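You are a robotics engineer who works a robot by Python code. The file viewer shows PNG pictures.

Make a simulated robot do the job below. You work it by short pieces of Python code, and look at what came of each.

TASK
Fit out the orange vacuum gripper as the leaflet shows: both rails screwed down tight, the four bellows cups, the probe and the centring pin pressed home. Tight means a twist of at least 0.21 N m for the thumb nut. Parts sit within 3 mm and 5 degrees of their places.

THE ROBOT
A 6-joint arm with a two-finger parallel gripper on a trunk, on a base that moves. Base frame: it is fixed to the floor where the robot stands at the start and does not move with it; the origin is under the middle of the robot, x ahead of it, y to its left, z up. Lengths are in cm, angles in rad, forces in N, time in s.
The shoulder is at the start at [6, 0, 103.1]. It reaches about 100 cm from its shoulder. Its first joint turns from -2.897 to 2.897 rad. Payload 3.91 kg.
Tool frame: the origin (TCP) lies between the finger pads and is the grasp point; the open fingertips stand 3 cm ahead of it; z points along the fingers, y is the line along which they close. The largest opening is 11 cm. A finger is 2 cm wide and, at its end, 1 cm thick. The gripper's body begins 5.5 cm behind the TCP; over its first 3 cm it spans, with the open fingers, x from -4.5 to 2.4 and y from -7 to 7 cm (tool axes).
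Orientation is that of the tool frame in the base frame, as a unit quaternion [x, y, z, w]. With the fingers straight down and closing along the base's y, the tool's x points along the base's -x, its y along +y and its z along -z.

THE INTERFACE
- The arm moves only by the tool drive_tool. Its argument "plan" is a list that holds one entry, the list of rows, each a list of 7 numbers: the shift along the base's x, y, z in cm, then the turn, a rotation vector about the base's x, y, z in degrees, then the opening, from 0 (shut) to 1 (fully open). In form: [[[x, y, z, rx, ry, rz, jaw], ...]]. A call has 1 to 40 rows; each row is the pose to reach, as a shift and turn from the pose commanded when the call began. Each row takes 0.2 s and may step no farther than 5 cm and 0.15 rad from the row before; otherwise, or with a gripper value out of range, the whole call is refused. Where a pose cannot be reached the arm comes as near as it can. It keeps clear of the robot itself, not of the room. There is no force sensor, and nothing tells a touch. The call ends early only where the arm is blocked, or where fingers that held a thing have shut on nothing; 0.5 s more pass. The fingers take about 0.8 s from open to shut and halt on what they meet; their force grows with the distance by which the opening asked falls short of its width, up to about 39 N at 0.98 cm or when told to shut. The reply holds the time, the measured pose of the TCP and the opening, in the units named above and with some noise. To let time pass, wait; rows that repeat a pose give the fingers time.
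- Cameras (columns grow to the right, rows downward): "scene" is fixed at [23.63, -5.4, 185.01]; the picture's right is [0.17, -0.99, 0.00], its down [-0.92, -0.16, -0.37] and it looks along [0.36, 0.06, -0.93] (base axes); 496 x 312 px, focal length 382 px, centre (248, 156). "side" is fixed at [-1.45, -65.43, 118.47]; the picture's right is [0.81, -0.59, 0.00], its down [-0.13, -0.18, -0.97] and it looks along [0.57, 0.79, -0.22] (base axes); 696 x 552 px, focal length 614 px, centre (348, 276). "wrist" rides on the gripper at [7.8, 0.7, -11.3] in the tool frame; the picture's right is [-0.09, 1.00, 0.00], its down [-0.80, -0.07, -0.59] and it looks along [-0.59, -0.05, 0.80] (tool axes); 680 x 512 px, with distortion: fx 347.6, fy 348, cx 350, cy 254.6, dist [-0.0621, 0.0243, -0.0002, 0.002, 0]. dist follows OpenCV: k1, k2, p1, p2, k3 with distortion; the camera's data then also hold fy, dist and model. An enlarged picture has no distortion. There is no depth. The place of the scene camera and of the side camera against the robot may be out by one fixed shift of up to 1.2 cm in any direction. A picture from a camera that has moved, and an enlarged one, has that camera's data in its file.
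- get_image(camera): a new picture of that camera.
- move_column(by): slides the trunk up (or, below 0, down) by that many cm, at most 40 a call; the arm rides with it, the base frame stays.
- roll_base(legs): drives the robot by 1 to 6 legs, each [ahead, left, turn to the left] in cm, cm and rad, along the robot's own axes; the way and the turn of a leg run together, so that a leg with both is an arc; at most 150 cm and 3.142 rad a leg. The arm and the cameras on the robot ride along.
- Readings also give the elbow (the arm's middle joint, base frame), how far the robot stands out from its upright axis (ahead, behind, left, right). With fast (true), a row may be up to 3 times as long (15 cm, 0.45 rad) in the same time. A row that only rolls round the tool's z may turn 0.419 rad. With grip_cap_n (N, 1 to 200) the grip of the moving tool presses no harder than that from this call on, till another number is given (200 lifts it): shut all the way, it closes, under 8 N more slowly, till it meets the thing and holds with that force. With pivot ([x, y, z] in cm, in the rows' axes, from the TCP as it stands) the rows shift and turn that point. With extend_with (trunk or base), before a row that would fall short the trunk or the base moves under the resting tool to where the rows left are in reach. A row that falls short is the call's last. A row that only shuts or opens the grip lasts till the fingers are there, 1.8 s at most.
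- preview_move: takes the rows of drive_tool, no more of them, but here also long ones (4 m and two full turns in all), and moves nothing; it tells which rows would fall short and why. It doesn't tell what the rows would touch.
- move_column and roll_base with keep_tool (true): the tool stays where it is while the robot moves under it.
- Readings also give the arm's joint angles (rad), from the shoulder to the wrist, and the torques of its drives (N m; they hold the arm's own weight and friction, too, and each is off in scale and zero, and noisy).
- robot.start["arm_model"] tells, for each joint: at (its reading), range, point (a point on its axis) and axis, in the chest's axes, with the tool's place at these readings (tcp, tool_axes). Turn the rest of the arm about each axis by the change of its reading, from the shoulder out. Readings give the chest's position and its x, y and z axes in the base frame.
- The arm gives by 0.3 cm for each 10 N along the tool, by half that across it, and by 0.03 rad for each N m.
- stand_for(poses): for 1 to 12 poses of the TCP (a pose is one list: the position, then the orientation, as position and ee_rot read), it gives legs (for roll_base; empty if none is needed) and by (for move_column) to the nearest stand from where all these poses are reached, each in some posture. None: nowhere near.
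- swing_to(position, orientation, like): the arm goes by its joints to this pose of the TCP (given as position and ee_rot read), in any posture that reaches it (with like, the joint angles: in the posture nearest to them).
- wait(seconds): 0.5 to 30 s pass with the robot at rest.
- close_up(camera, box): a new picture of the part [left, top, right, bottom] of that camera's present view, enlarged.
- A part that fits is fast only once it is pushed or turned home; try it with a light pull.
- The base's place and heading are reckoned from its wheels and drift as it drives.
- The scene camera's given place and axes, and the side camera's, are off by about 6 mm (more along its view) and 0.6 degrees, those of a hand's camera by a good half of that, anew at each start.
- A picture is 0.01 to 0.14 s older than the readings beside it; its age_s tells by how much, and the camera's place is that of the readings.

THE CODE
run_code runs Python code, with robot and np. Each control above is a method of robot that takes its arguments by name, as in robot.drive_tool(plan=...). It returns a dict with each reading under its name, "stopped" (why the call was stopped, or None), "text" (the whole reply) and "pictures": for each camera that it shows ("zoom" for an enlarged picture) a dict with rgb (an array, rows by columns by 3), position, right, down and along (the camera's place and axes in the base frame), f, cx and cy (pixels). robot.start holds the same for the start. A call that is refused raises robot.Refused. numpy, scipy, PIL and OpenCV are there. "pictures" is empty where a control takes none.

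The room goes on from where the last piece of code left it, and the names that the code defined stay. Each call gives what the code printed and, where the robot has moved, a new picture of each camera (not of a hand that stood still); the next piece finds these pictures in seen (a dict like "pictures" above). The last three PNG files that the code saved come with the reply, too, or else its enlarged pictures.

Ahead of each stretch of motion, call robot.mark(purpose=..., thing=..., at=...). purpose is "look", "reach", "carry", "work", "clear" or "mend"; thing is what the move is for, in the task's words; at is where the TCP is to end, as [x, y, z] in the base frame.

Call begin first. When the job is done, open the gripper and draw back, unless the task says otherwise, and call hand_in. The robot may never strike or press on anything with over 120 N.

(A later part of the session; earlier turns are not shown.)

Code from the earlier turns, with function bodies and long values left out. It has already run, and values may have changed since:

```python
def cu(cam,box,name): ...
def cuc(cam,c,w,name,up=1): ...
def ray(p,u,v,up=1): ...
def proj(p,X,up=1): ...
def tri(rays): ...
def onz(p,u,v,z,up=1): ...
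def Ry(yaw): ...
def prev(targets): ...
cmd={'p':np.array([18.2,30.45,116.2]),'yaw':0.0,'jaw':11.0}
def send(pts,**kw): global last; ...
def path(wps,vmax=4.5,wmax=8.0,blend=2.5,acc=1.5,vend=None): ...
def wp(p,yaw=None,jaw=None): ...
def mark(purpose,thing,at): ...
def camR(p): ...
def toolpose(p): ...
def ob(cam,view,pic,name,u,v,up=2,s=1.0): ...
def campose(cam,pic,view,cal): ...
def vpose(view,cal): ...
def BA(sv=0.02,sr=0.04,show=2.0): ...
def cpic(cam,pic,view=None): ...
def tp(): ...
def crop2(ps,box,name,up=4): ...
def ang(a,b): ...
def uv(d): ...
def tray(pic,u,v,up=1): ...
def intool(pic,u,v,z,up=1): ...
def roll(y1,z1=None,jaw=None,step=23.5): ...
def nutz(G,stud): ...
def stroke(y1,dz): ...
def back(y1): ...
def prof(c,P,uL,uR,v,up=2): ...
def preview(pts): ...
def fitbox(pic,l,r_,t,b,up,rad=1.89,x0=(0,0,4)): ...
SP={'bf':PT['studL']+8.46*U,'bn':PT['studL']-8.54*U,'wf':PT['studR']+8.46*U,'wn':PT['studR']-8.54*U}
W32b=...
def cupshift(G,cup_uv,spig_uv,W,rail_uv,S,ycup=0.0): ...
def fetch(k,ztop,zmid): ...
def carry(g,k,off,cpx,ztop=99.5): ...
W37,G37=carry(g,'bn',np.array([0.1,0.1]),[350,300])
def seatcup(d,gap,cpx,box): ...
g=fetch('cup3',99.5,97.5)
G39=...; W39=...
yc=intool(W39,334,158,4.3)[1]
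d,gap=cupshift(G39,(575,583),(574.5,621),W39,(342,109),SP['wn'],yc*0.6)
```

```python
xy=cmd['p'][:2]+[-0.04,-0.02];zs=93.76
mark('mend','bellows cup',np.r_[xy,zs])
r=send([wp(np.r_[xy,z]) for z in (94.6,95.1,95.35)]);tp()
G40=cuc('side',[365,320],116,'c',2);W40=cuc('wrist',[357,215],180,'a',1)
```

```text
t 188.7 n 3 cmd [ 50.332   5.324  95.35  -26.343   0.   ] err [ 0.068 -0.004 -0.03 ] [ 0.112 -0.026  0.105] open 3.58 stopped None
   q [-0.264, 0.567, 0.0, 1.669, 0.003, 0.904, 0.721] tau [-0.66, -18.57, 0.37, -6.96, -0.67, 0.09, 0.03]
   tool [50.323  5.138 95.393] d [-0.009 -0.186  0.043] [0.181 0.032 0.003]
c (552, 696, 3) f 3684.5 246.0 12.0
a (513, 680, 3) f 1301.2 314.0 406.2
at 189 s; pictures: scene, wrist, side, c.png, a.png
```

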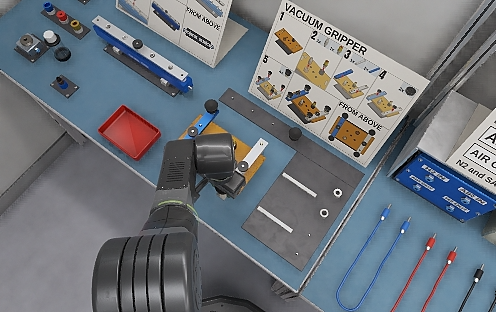

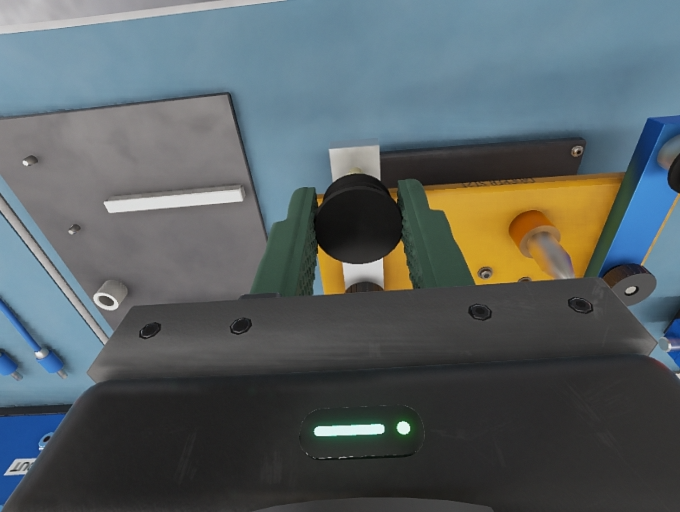

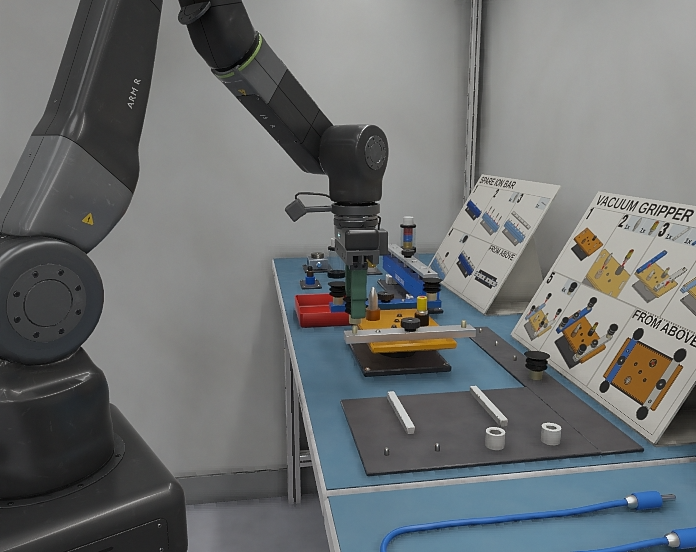

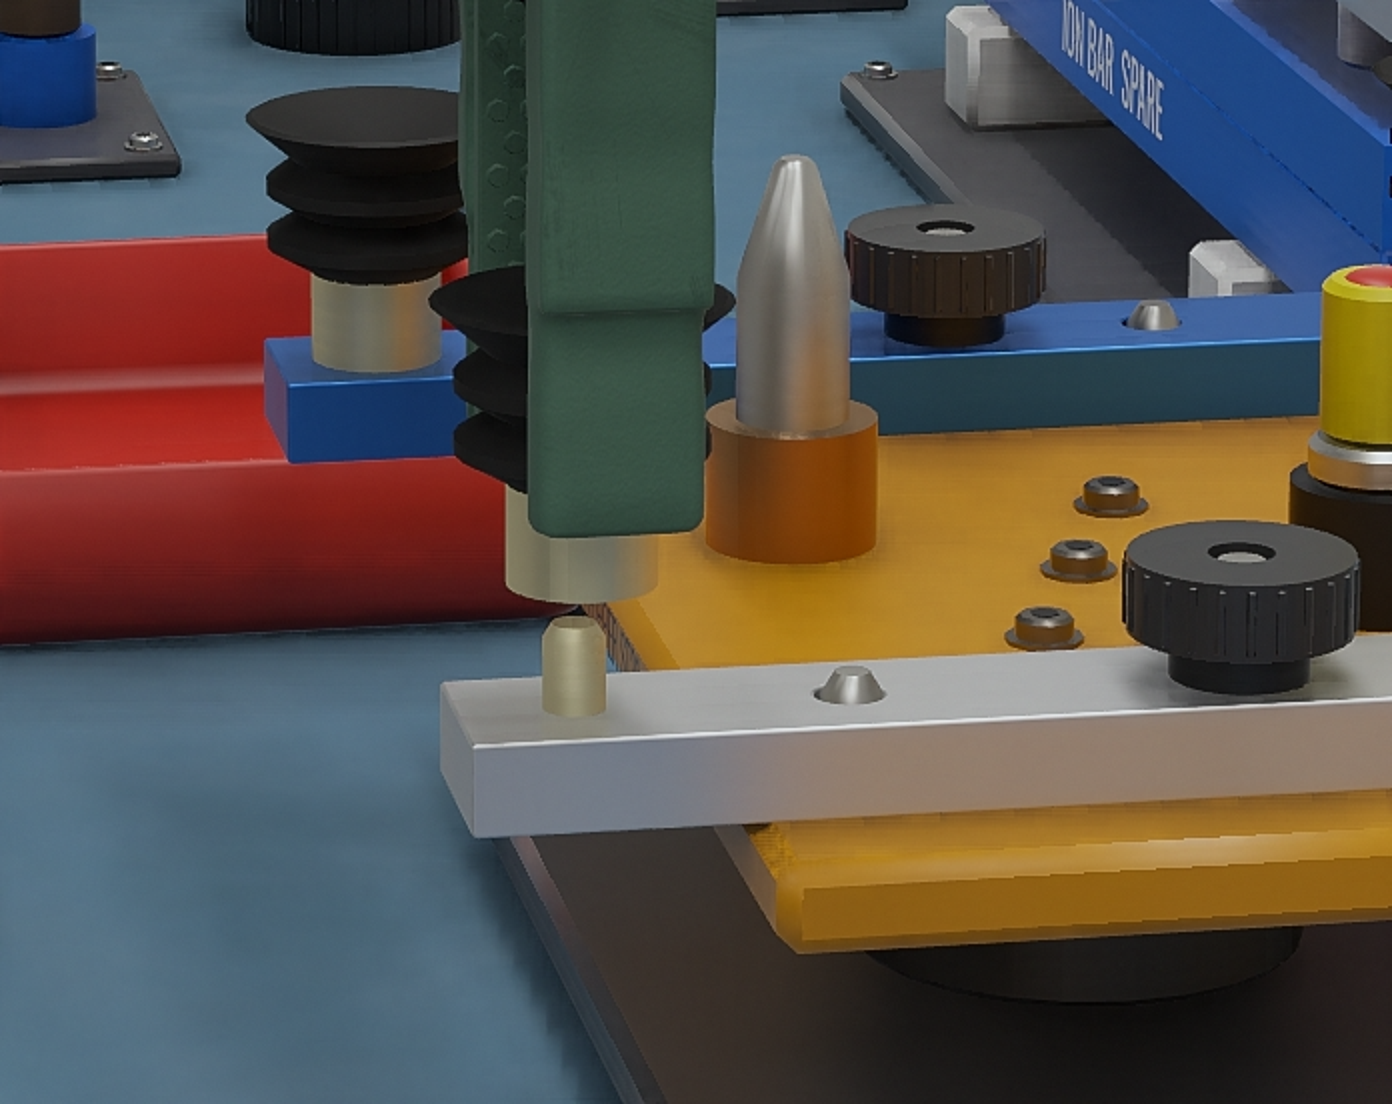

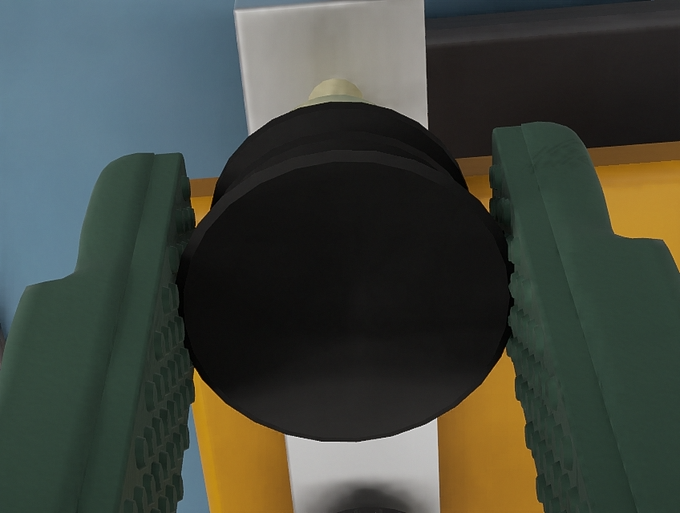

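```python
d,gap=cupshift(G40,(581.5,580),(574.5,621),W40,(336,103),SP['wn'],yc*0.8)
xy=cmd['p'][:2]+d*0.7
r=send([wp(np.r_[xy,zs+z]) for z in (1.35,1.1,0.8,0.45,0.1,-0.25,-0.6,-0.9,-1.15)]);t=tp()
Ga=cuc('side',[365,320],116,None)
r=send([wp(np.r_[xy,zs+z]) for z in (-0.5,0.0,0.25)]);t=tp()
Gb=cuc('side',[365,320],116,None)
crop2([Ga,Gb],[190,130,390,430],'b',3)
```

```text
side -0.08695618669955696 wrist 0.038861436728797355 shift [-0.056  0.071] cup bottom z 91.02772316988693 spigot top 90.49624783607118
t 190.6 n 9 cmd [ 50.293   5.373  92.61  -26.343   0.   ] err [ 0.047 -0.053  1.15 ] [ 0.591 -0.491  0.105] open 3.58 stopped None
   q [-0.26, 0.597, 0.0, 1.682, 0.01, 0.852, 0.712] tau [0.19, -5.38, 0.38, -0.14, 0.29, -0.26, -0.1]
   tool [50.263  5.186 93.662] d [-0.03  -0.187  1.052] [ 0.659 -0.408  0.041]
None (552, 696, 3) f 3684.5 246.0 12.0
t 191.4 n 3 cmd [ 50.293   5.373  94.01  -26.343   0.   ] err [ 0.057 -0.053 -0.25 ] [ 0.669 -0.157 -0.007] open 3.58 stopped None
   q [-0.26, 0.592, 0.0, 1.686, 0.012, 0.855, 0.712] tau [0.04, -21.57, 0.42, -7.37, -1.44, 0.26, 0.04]
   tool [50.268  5.248 93.665] d [-0.025 -0.126 -0.345] [ 0.751 -0.069  0.066]
None (552, 696, 3) f 3684.5 246.0 12.0
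at 191 s; pictures: scene, wrist, side, b.png
```

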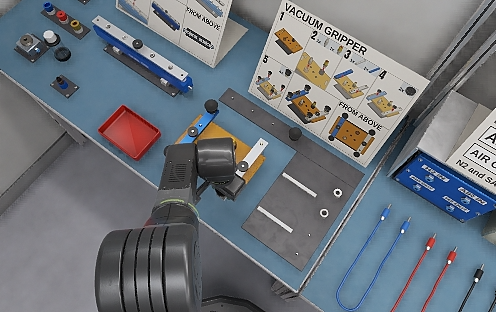

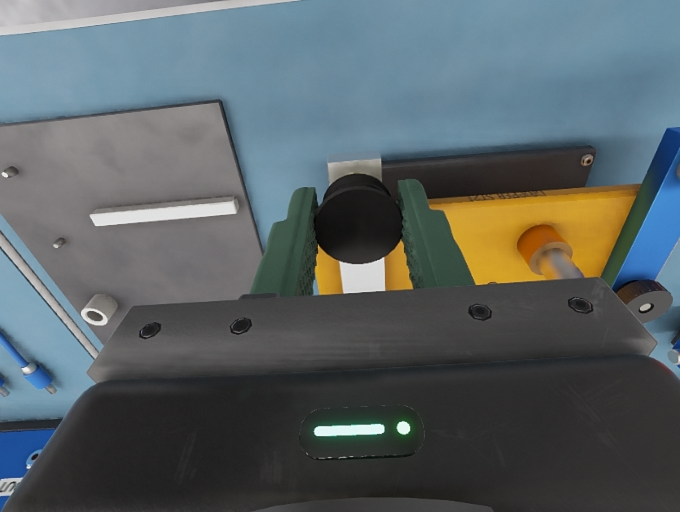

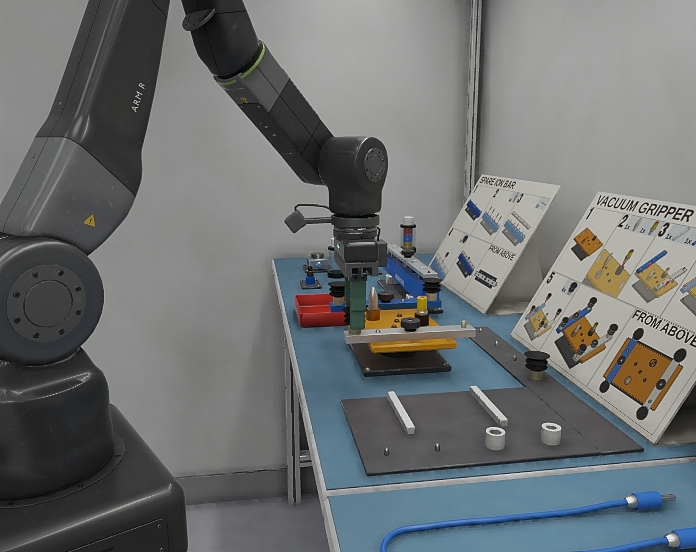

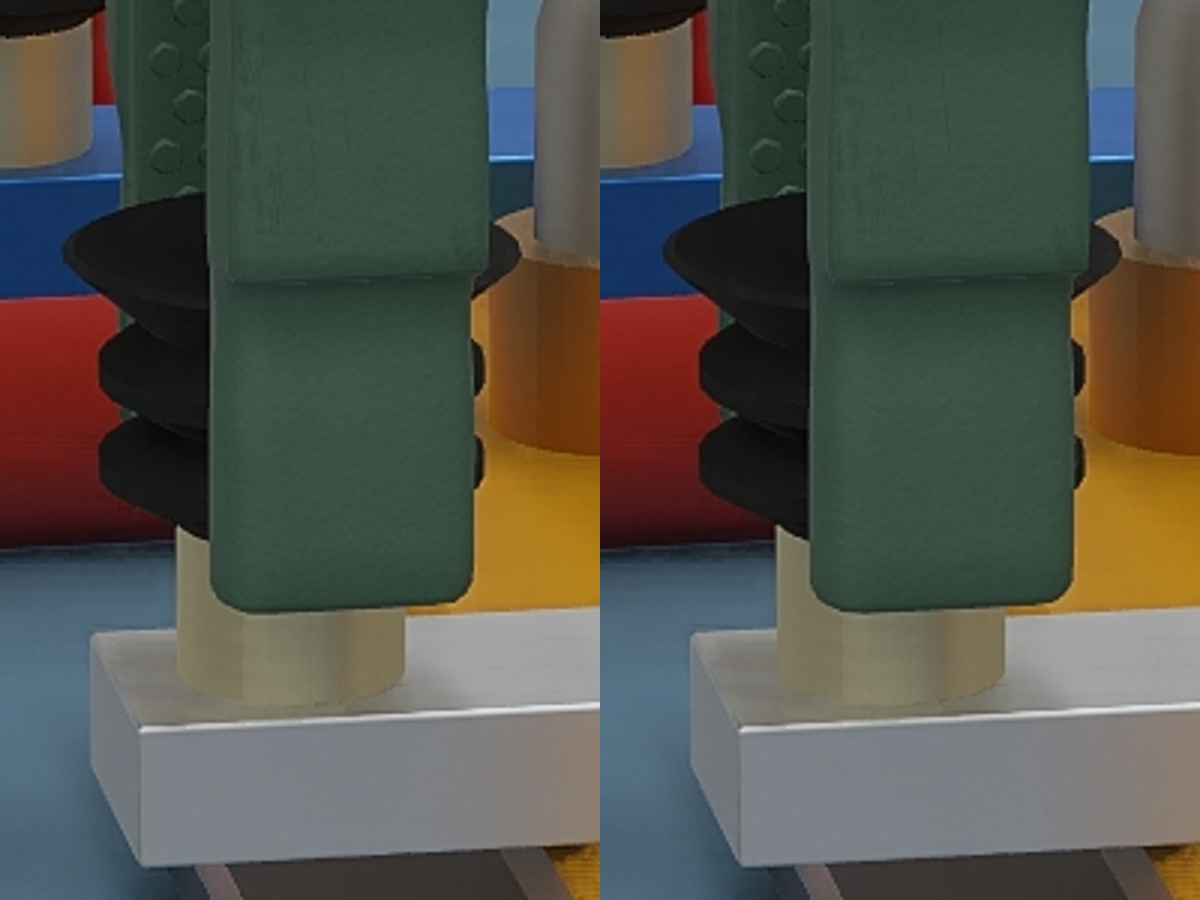

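```python
r=send([wp(np.r_[xy,94.17])]);t=tp()
Gb=cuc('side',[365,320],116,None)
crop2([Ga,Gb],[190,130,390,430],'b',3)
```

```text
t 192.7 n 1 cmd [ 50.293   5.373  94.17  -26.343   0.   ] err [ 0.117 -0.033 -0.09 ] [0.026 0.112 0.105] open 3.58 stopped None
   q [-0.265, 0.588, 0.0, 1.681, 0.003, 0.871, 0.723] tau [-0.53, -18.26, 0.27, -6.42, -0.68, -0.07, 0.04]
   tool [50.318  5.279 94.23 ] d [ 0.025 -0.094  0.06 ] [0.165 0.074 0.046]
None (552, 696, 3) f 3684.5 246.0 12.0
at 193 s; pictures: scene, wrist, side, b.png
```

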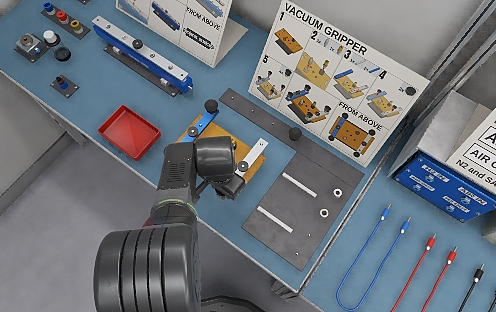

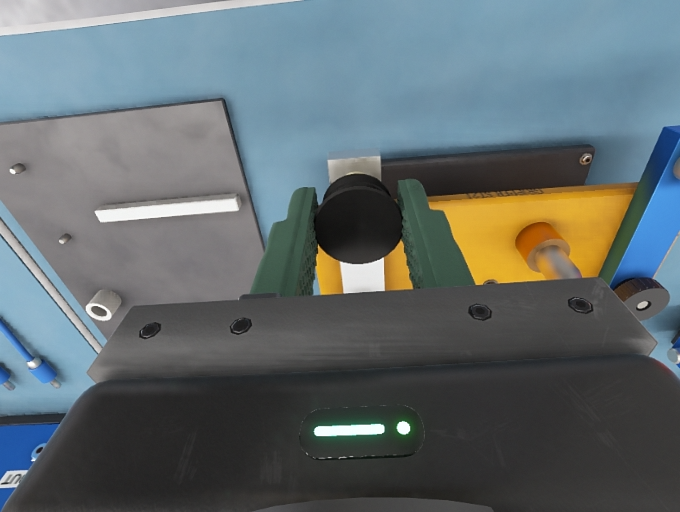

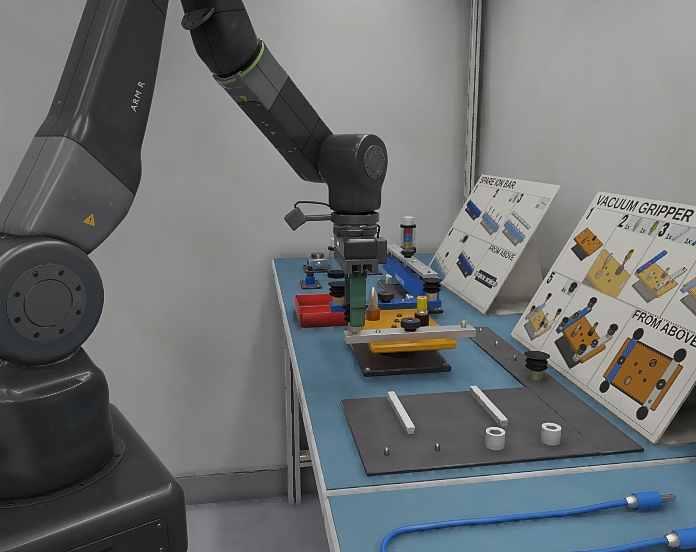

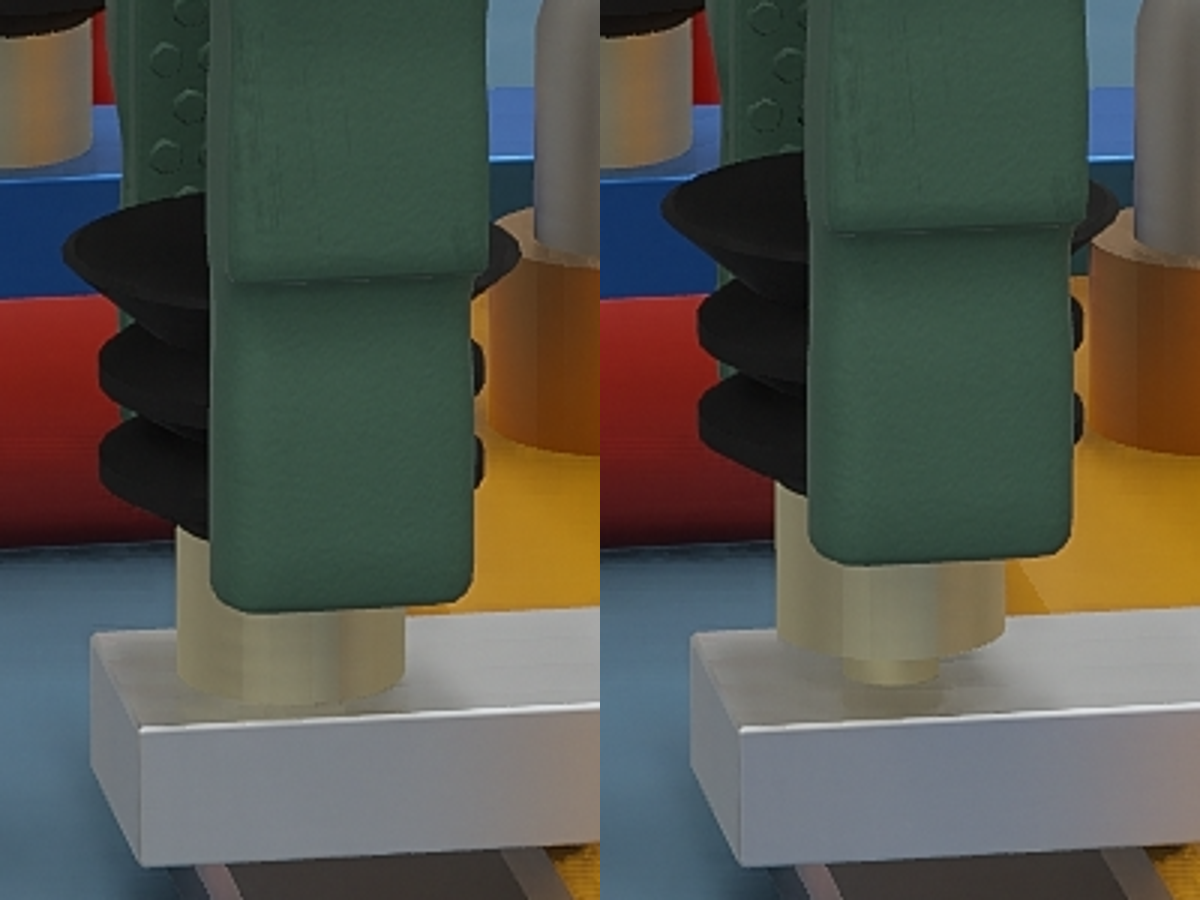

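```python
mark('mend','bellows cup',np.r_[xy,zs])
r=send([wp(np.r_[xy,z]) for z in (94.65,95.1,95.35)]);tp()
r=send([wp(np.r_[xy,zs+z]) for z in (1.35,1.1,0.8,0.45,0.1,-0.25,-0.6,-0.9)]);t=tp()
Ga=cuc('side',[365,320],116,None)
r=send([wp(np.r_[xy,zs+z]) for z in (-0.4,-0.05,0.15)]);t=tp()
Gb=cuc('side',[365,320],116,None)
crop2([Ga,Gb],[190,130,390,430],'b',3)
```

```text
t 193.5 n 3 cmd [ 50.293   5.373  95.35  -26.343   0.   ] err [-0.023 -0.063 -0.05 ] [0.026 0.112 0.105] open 3.58 stopped None
   q [-0.267, 0.567, 0.0, 1.672, 0.003, 0.901, 0.724] tau [-0.5, -18.25, 0.42, -6.91, -0.7, 0.07, 0.03]
   tool [50.24   5.345 95.333] d [-0.053 -0.029 -0.017] [ 0.225  0.093 -0.011]
t 195.3 n 8 cmd [ 50.293   5.373  92.86  -26.343   0.   ] err [-0.013 -0.033  0.94 ] [ 0.479 -0.465  0.105] open 3.58 stopped None
   q [-0.262, 0.597, 0.0, 1.686, 0.009, 0.85, 0.716] tau [-1.41, -5.99, 0.39, 0.19, 0.68, 0.23, 0.04]
   tool [50.274  5.188 93.82 ] d [-0.019 -0.185  0.96 ] [ 0.532 -0.402 -0.071]
None (552, 696, 3) f 3684.5 246.0 12.0
t 196.0 n 3 cmd [ 50.293   5.373  93.91  -26.343   0.   ] err [-0.003 -0.033 -0.11 ] [ 0.394 -0.328  0.105] open 3.58 stopped None
   q [-0.264, 0.592, 0.0, 1.688, 0.009, 0.852, 0.717] tau [-2.46, -19.28, 0.52, -5.62, -0.01, 0.45, 0.07]
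   tool [50.28   5.188 93.821] d [-0.013 -0.185 -0.089] [ 0.549 -0.34  -0.096]
None (552, 696, 3) f 3684.5 246.0 12.0
at 196 s; pictures: scene, wrist, side, b.png
```

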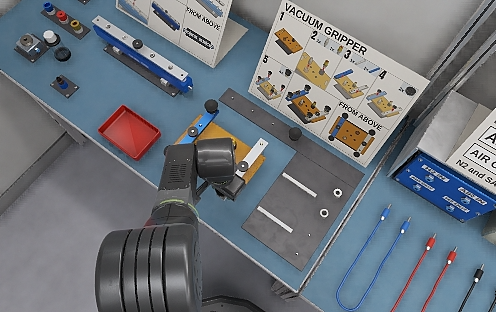

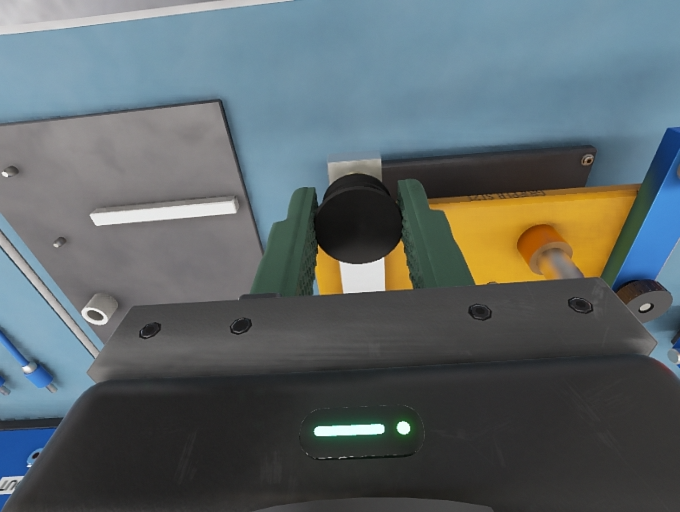

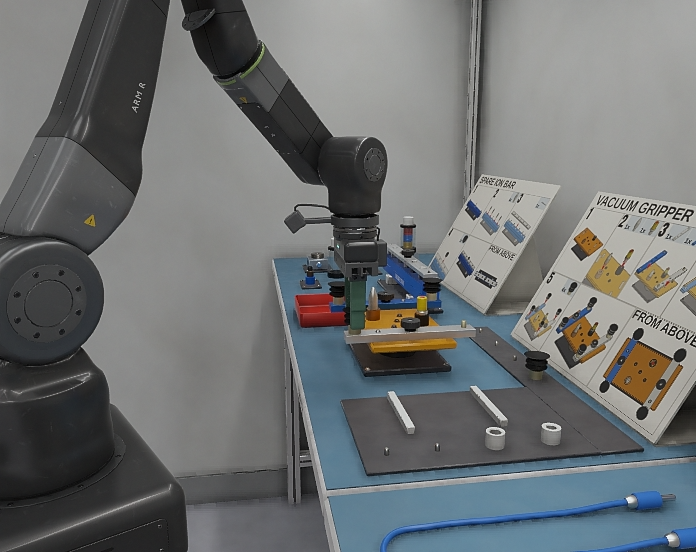

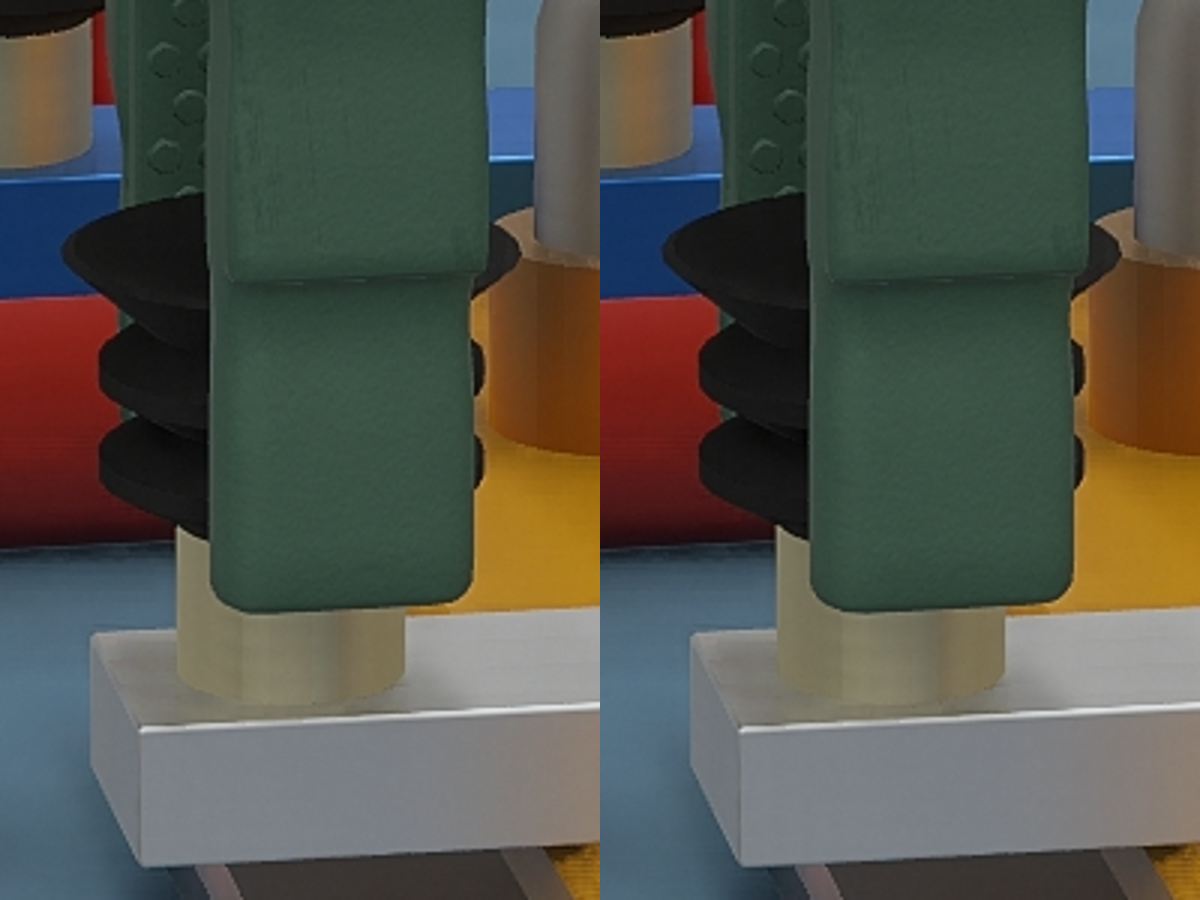

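```python
g=fetch('cup4',98.8,96.5)
W41=cuc('wrist',[357,215],180,'a',1)
if g is not None and 3.45<last['opening']<3.7:
    W42,G42=carry(g,'wf',np.array([0.08,0.13]),[455,315],ztop=97.5)
```

```text
t 196.8 n 1 cmd [ 50.293   5.373  93.76  -26.343   5.4  ] err [-0.023  0.077 -0.09 ] [0.    0.    0.105] open 5.38 stopped None
   q [-0.269, 0.597, 0.0, 1.684, 0.0, 0.86, 0.73] tau [-0.95, -18.07, 0.29, -6.95, -0.75, 0.08, 0.05]
every row is in reach
t 201.4 n 15 cmd [ 72.104 -11.122  86.8   -26.343   0.   ] err [ 0.136  0.132 -0.01 ] [ 0.335 -0.078 -0.007] open 3.6 stopped None
   q [0.07, 1.098, 0.0, 0.906, 0.003, 1.136, 0.389] tau [-0.64, -30.12, 0.43, -8.38, -0.85, 0.08, 0.06]
   tool [ 71.972 -11.063  86.876] d [-0.133  0.059  0.076] [ 0.238  0.237 -0.013]
a (513, 680, 3) f 1301.2 314.0 406.2
every row is in reach
t 203.7 n 9 cmd [ 65.532  -2.236  95.4   -26.343   0.   ] err [-0.102  0.226 -0.07 ] [ 0.335 -0.078 -0.007] open 3.6 stopped None
   q [-0.073, 0.834, 0.0, 1.171, 0.003, 1.134, 0.532] tau [-0.05, -25.99, 0.18, -8.28, -0.79, -0.05, -0.01]
   tool [65.405 -2.173 95.38 ] d [-0.127  0.063 -0.02 ] [0.381 0.023 0.004]
b (513, 680, 3) f 1301.2 314.0 406.2
c (552, 696, 3) f 3684.5 -294.0 42.0
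at 204 s; pictures: scene, wrist, side, a.png, b.png, c.png
```

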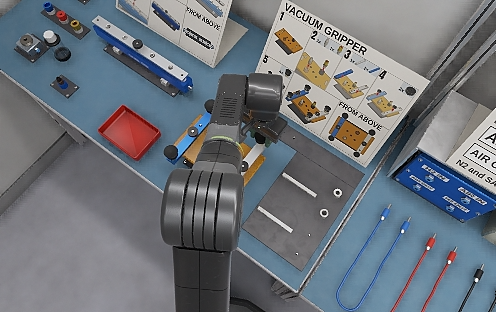

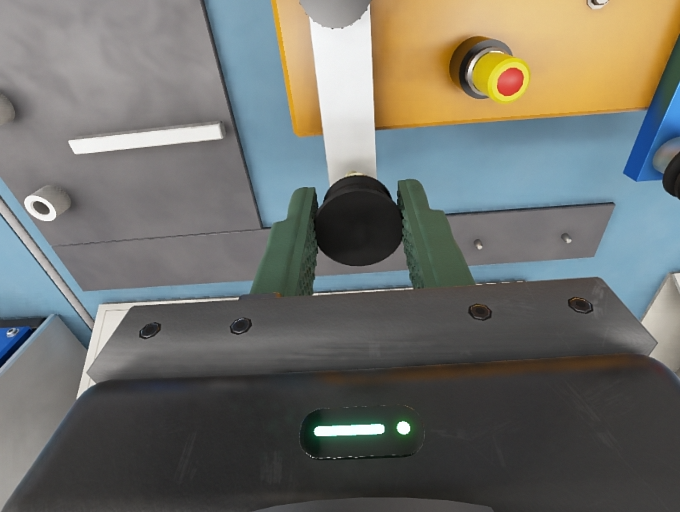

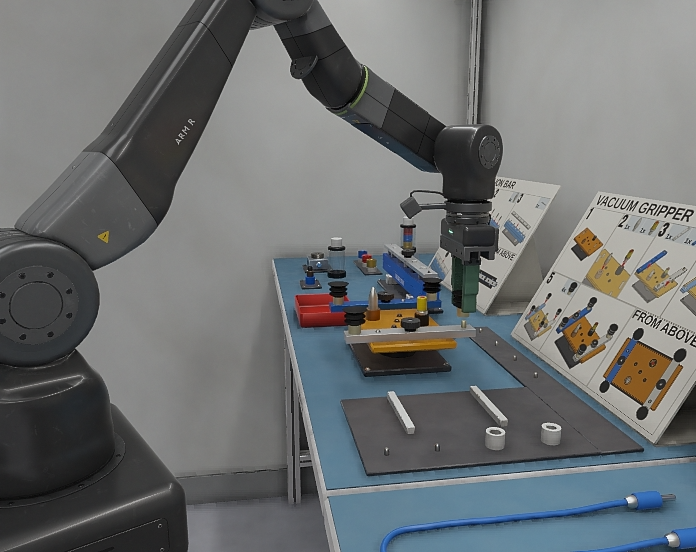

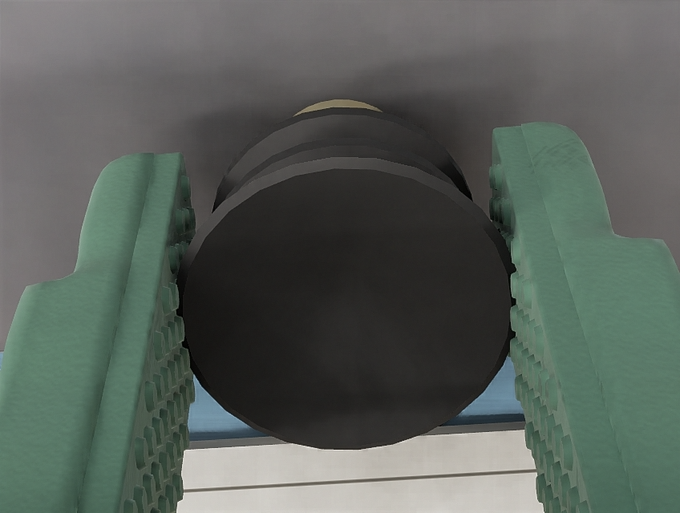

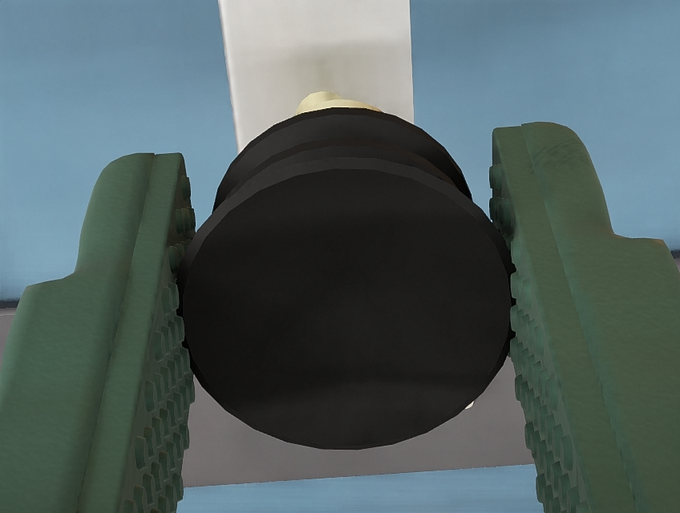

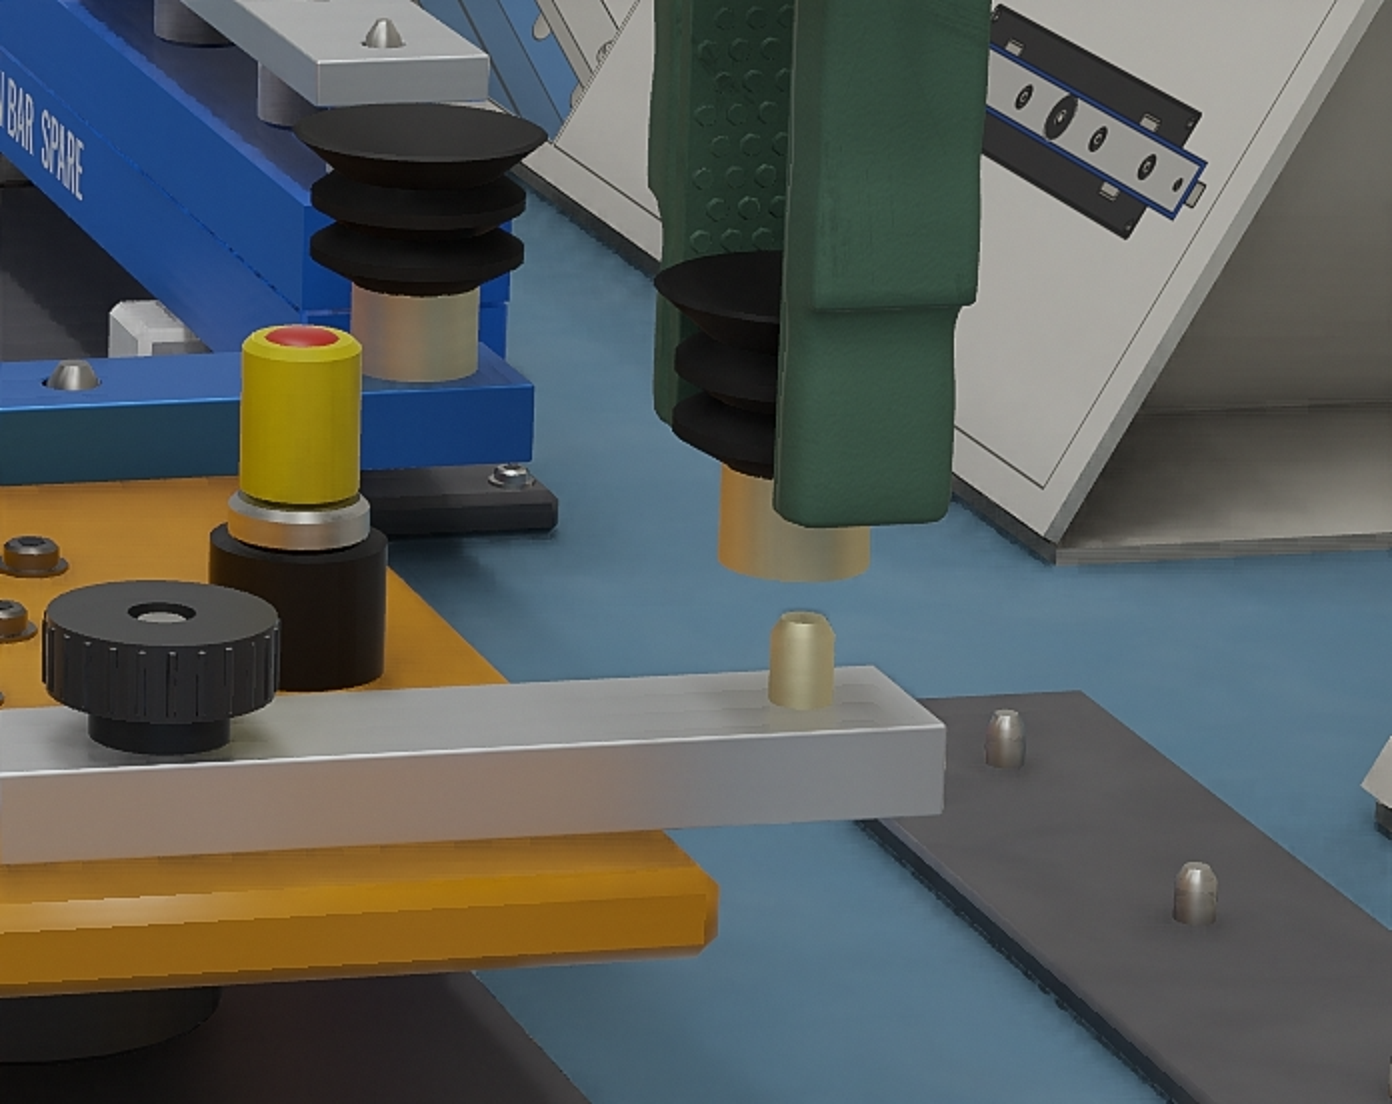

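```python
yc=intool(W42,339.5,162,4.3)[1];print(yc)
d,gap=cupshift(G42,(794.5,560),(803,617),W42,(323.5,116),SP['wf'],yc*0.7)
xy=cmd['p'][:2]+d*0.9;zs=cmd['p'][2]-gap-1.1;print('seat',zs)
mark('work','bellows cup',np.r_[xy,zs])
t2=last['joint torques'][1]
r=send([wp(np.r_[xy,zs+z]) for z in (1.55,1.25,0.9,0.55)]);t=tp()
t2b=r['joint torques'][1]
if t2b-t2<3.0 and not r['stopped']:
    r=send([wp(np.r_[xy,zs+z]) for z in (0.15,-0.2,-0.55,-0.9)]);t=tp()
    Ga=cuc('side',[455,315],116,None)
    Fp=(r['joint torques'][1]-t2)/0.595;z0=cmd['p'][2]+Fp/26;za=(t[0][2]+r['position'][2])/2;print('press N',Fp,z0,za)
    z2=(z0+za)/2
    if za<zs+0.2:
        r=send([wp(np.r_[xy,z2+z]) for z in (-0.4,-0.05,0.16)]);t=tp()
        print('pull N',-(r['joint torques'][1]-t2)/0.595)
    Gb=cuc('side',[455,315],116,None)
    crop2([Ga,Gb],[300,130,500,430],'b',3)
else: cuc('side',[455,315],116,'b',2)
```

```text
-0.011050326749673545
side 0.13533201020021401 wrist -0.21048414897956721 shift [-0.034 -0.218] cup bottom z 91.21616098131463 spigot top 90.464990479174
seat 93.54882949785939
t 204.7 n 4 cmd [ 65.501  -2.432  94.099 -26.343   0.   ] err [0.109 0.112 0.101] [ 0.361  0.033 -0.007] open 3.6 stopped None
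   q [-0.068, 0.852, 0.0, 1.18, 0.005, 1.11, 0.527] tau [0.18, -25.54, 0.25, -8.0, -1.0, -0.05, 0.04]
   tool [65.39  -2.404 94.202] d [-0.111  0.028  0.103] [0.362 0.109 0.028]
t 205.8 n 4 cmd [ 65.501  -2.432  92.649 -26.343   0.   ] err [-0.061  0.132  0.991] [ 0.085 -0.138 -0.007] open 3.6 stopped None
   q [-0.07, 0.862, 0.0, 1.182, 0.002, 1.096, 0.529] tau [1.75, -12.55, 0.37, -2.87, -0.56, -0.68, 0.09]
   tool [65.414 -2.379 93.532] d [-0.087  0.053  0.883] [ 0.139 -0.015  0.017]
None (552, 696, 3) f 3684.5 -294.0 42.0
press N 22.588235294117645 93.51760777840236 93.58593845916864
t 206.6 n 3 cmd [ 65.501  -2.432  93.712 -26.343   0.   ] err [-0.051  0.132 -0.072] [ 0.112 -0.026 -0.007] open 3.6 stopped None
   q [-0.07, 0.857, 0.0, 1.185, 0.002, 1.098, 0.529] tau [1.45, -26.28, 0.27, -8.82, -1.36, -0.26, -0.04]
   tool [65.424 -2.378 93.53 ] d [-0.077  0.054 -0.182] [0.141 0.088 0.025]
pull N 0.4873949579831978
None (552, 696, 3) f 3684.5 -294.0 42.0
at 207 s; pictures: scene, wrist, side, b.png
```

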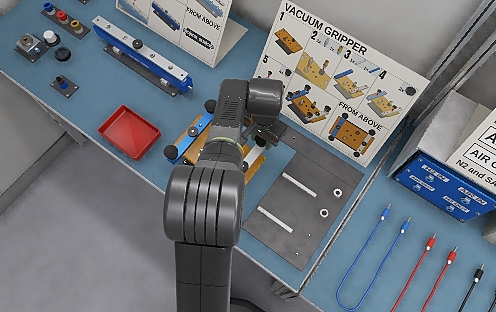

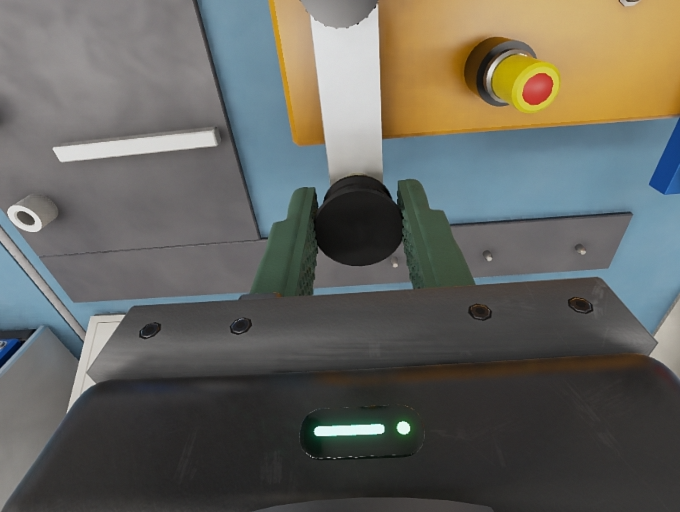

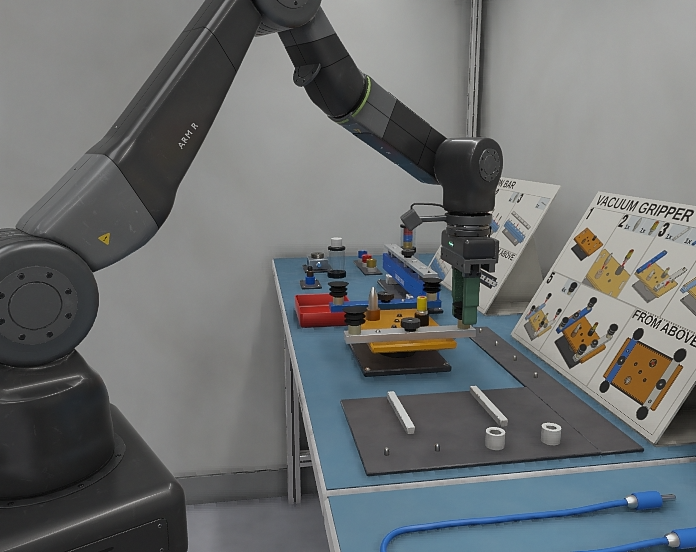

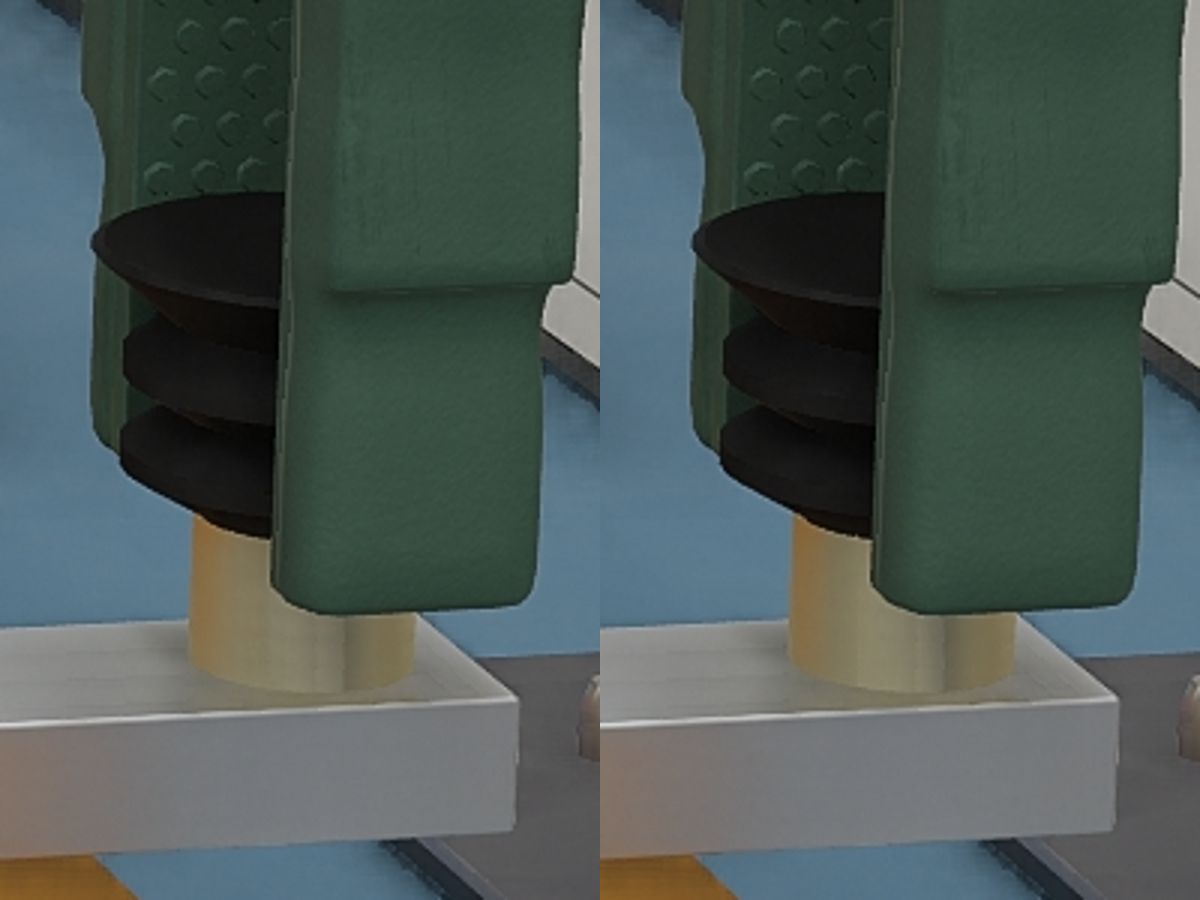

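```python
r=send([wp(cmd['p']+[0,0.03,0.14])]);t=tp();print('pull N',-(r['joint torques'][1]+25.75)/0.595)
Gb=cuc('side',[455,315],116,None)
crop2([Ga,Gb],[300,130,500,430],'b',3)
```

```text
t 207.0 n 1 cmd [ 65.501  -2.402  93.852 -26.343   0.   ] err [-0.051  0.102 -0.212] [ 0.249  0.059 -0.007] open 3.6 stopped None
   q [-0.07, 0.857, 0.0, 1.187, 0.003, 1.098, 0.529] tau [1.42, -29.18, 0.36, -9.44, -1.62, -0.05, 0.08]
   tool [65.393 -2.411 93.78 ] d [-0.108 -0.01  -0.072] [0.077 0.038 0.016]
pull N 5.764705882352941
None (552, 696, 3) f 3684.5 -294.0 42.0
at 207 s; pictures: scene, wrist, side, b.png
```

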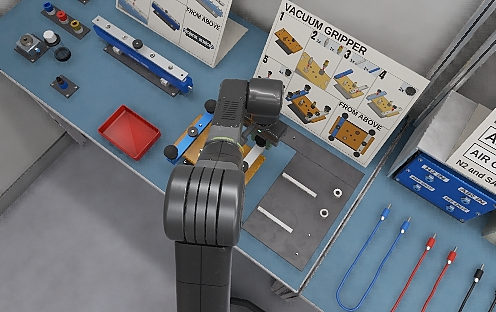

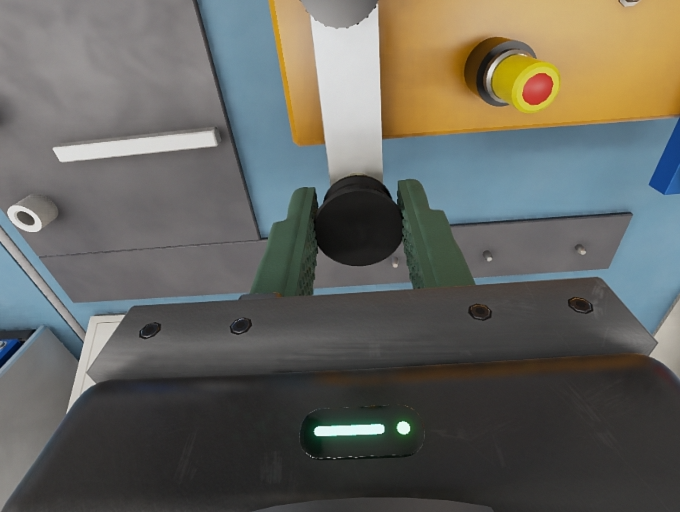

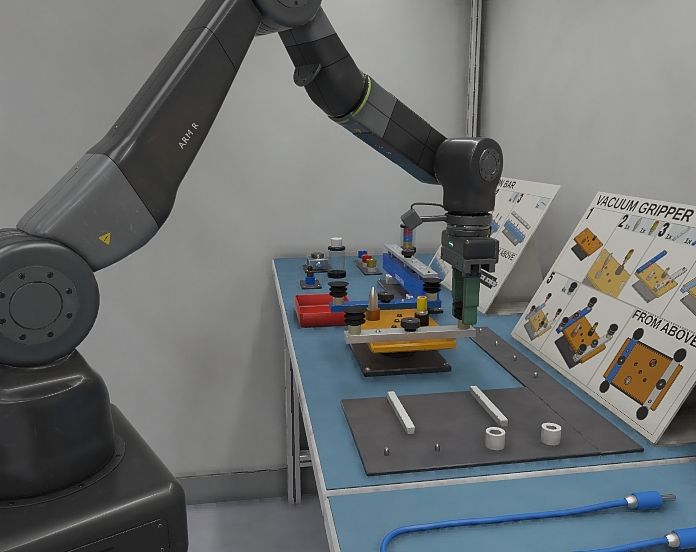

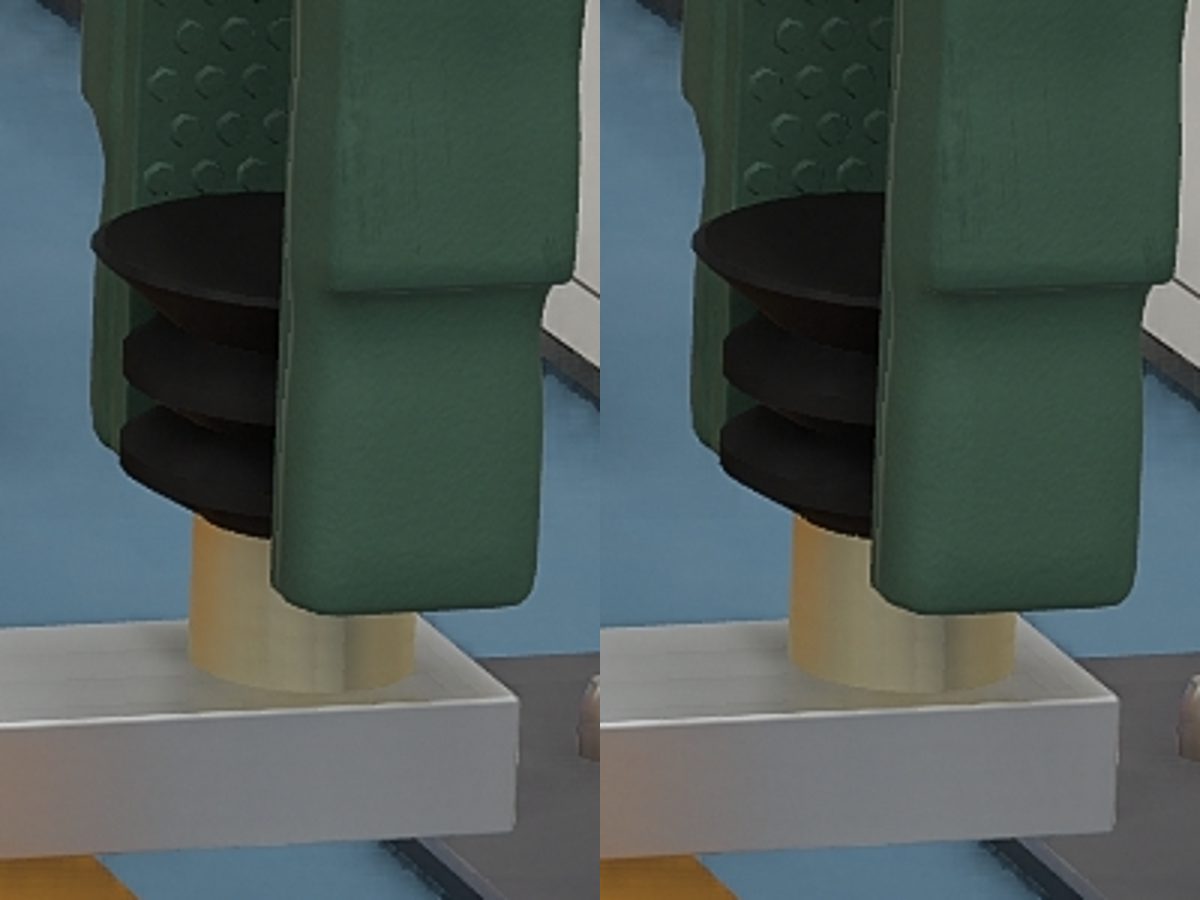

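```python
xy=cmd['p'][:2].copy();end=np.array([50,-19,111.])
mark('clear','bellows cup',end)
r=send([wp(cmd['p']-[0,0,0.22],jaw=5.6)])
pts=path([wp(np.r_[xy,97]),wp(np.r_[xy,104],jaw=7),wp(end,jaw=11)],blend=5,acc=1.2)
if preview(pts): r=send(pts)
Z1=cuc('side',[403,322],170,'a',2)
Z2=cuc('scene',[217,148],180,'b',2)
```

```text
t 207.9 n 1 cmd [ 65.501  -2.402  93.632 -26.343   5.6  ] err [-0.021 -0.018 -0.052] [ 0.249  0.059 -0.007] open 5.57 stopped None
   q [-0.07, 0.857, 0.0, 1.185, 0.002, 1.098, 0.529] tau [-0.29, -25.13, 0.3, -7.7, -0.79, -0.03, -0.01]
every row is in reach
t 210.5 n 11 cmd [ 50.    -19.    111.    -26.343  11.   ] err [ 0.05 -0.01 -0.21] [0.    0.    0.105] open 10.9 stopped None
   q [0.269, 0.431, 0.0, 1.365, -0.002, 1.346, 0.188] tau [-0.44, -17.55, 0.44, -9.06, -0.95, -0.02, 0.03]
a (552, 696, 3) f 2514.1 122.8 87.7
b (312, 496, 3) f 1052.0 333.4 178.0
at 210 s; pictures: scene, wrist, side, a.png, b.png
```

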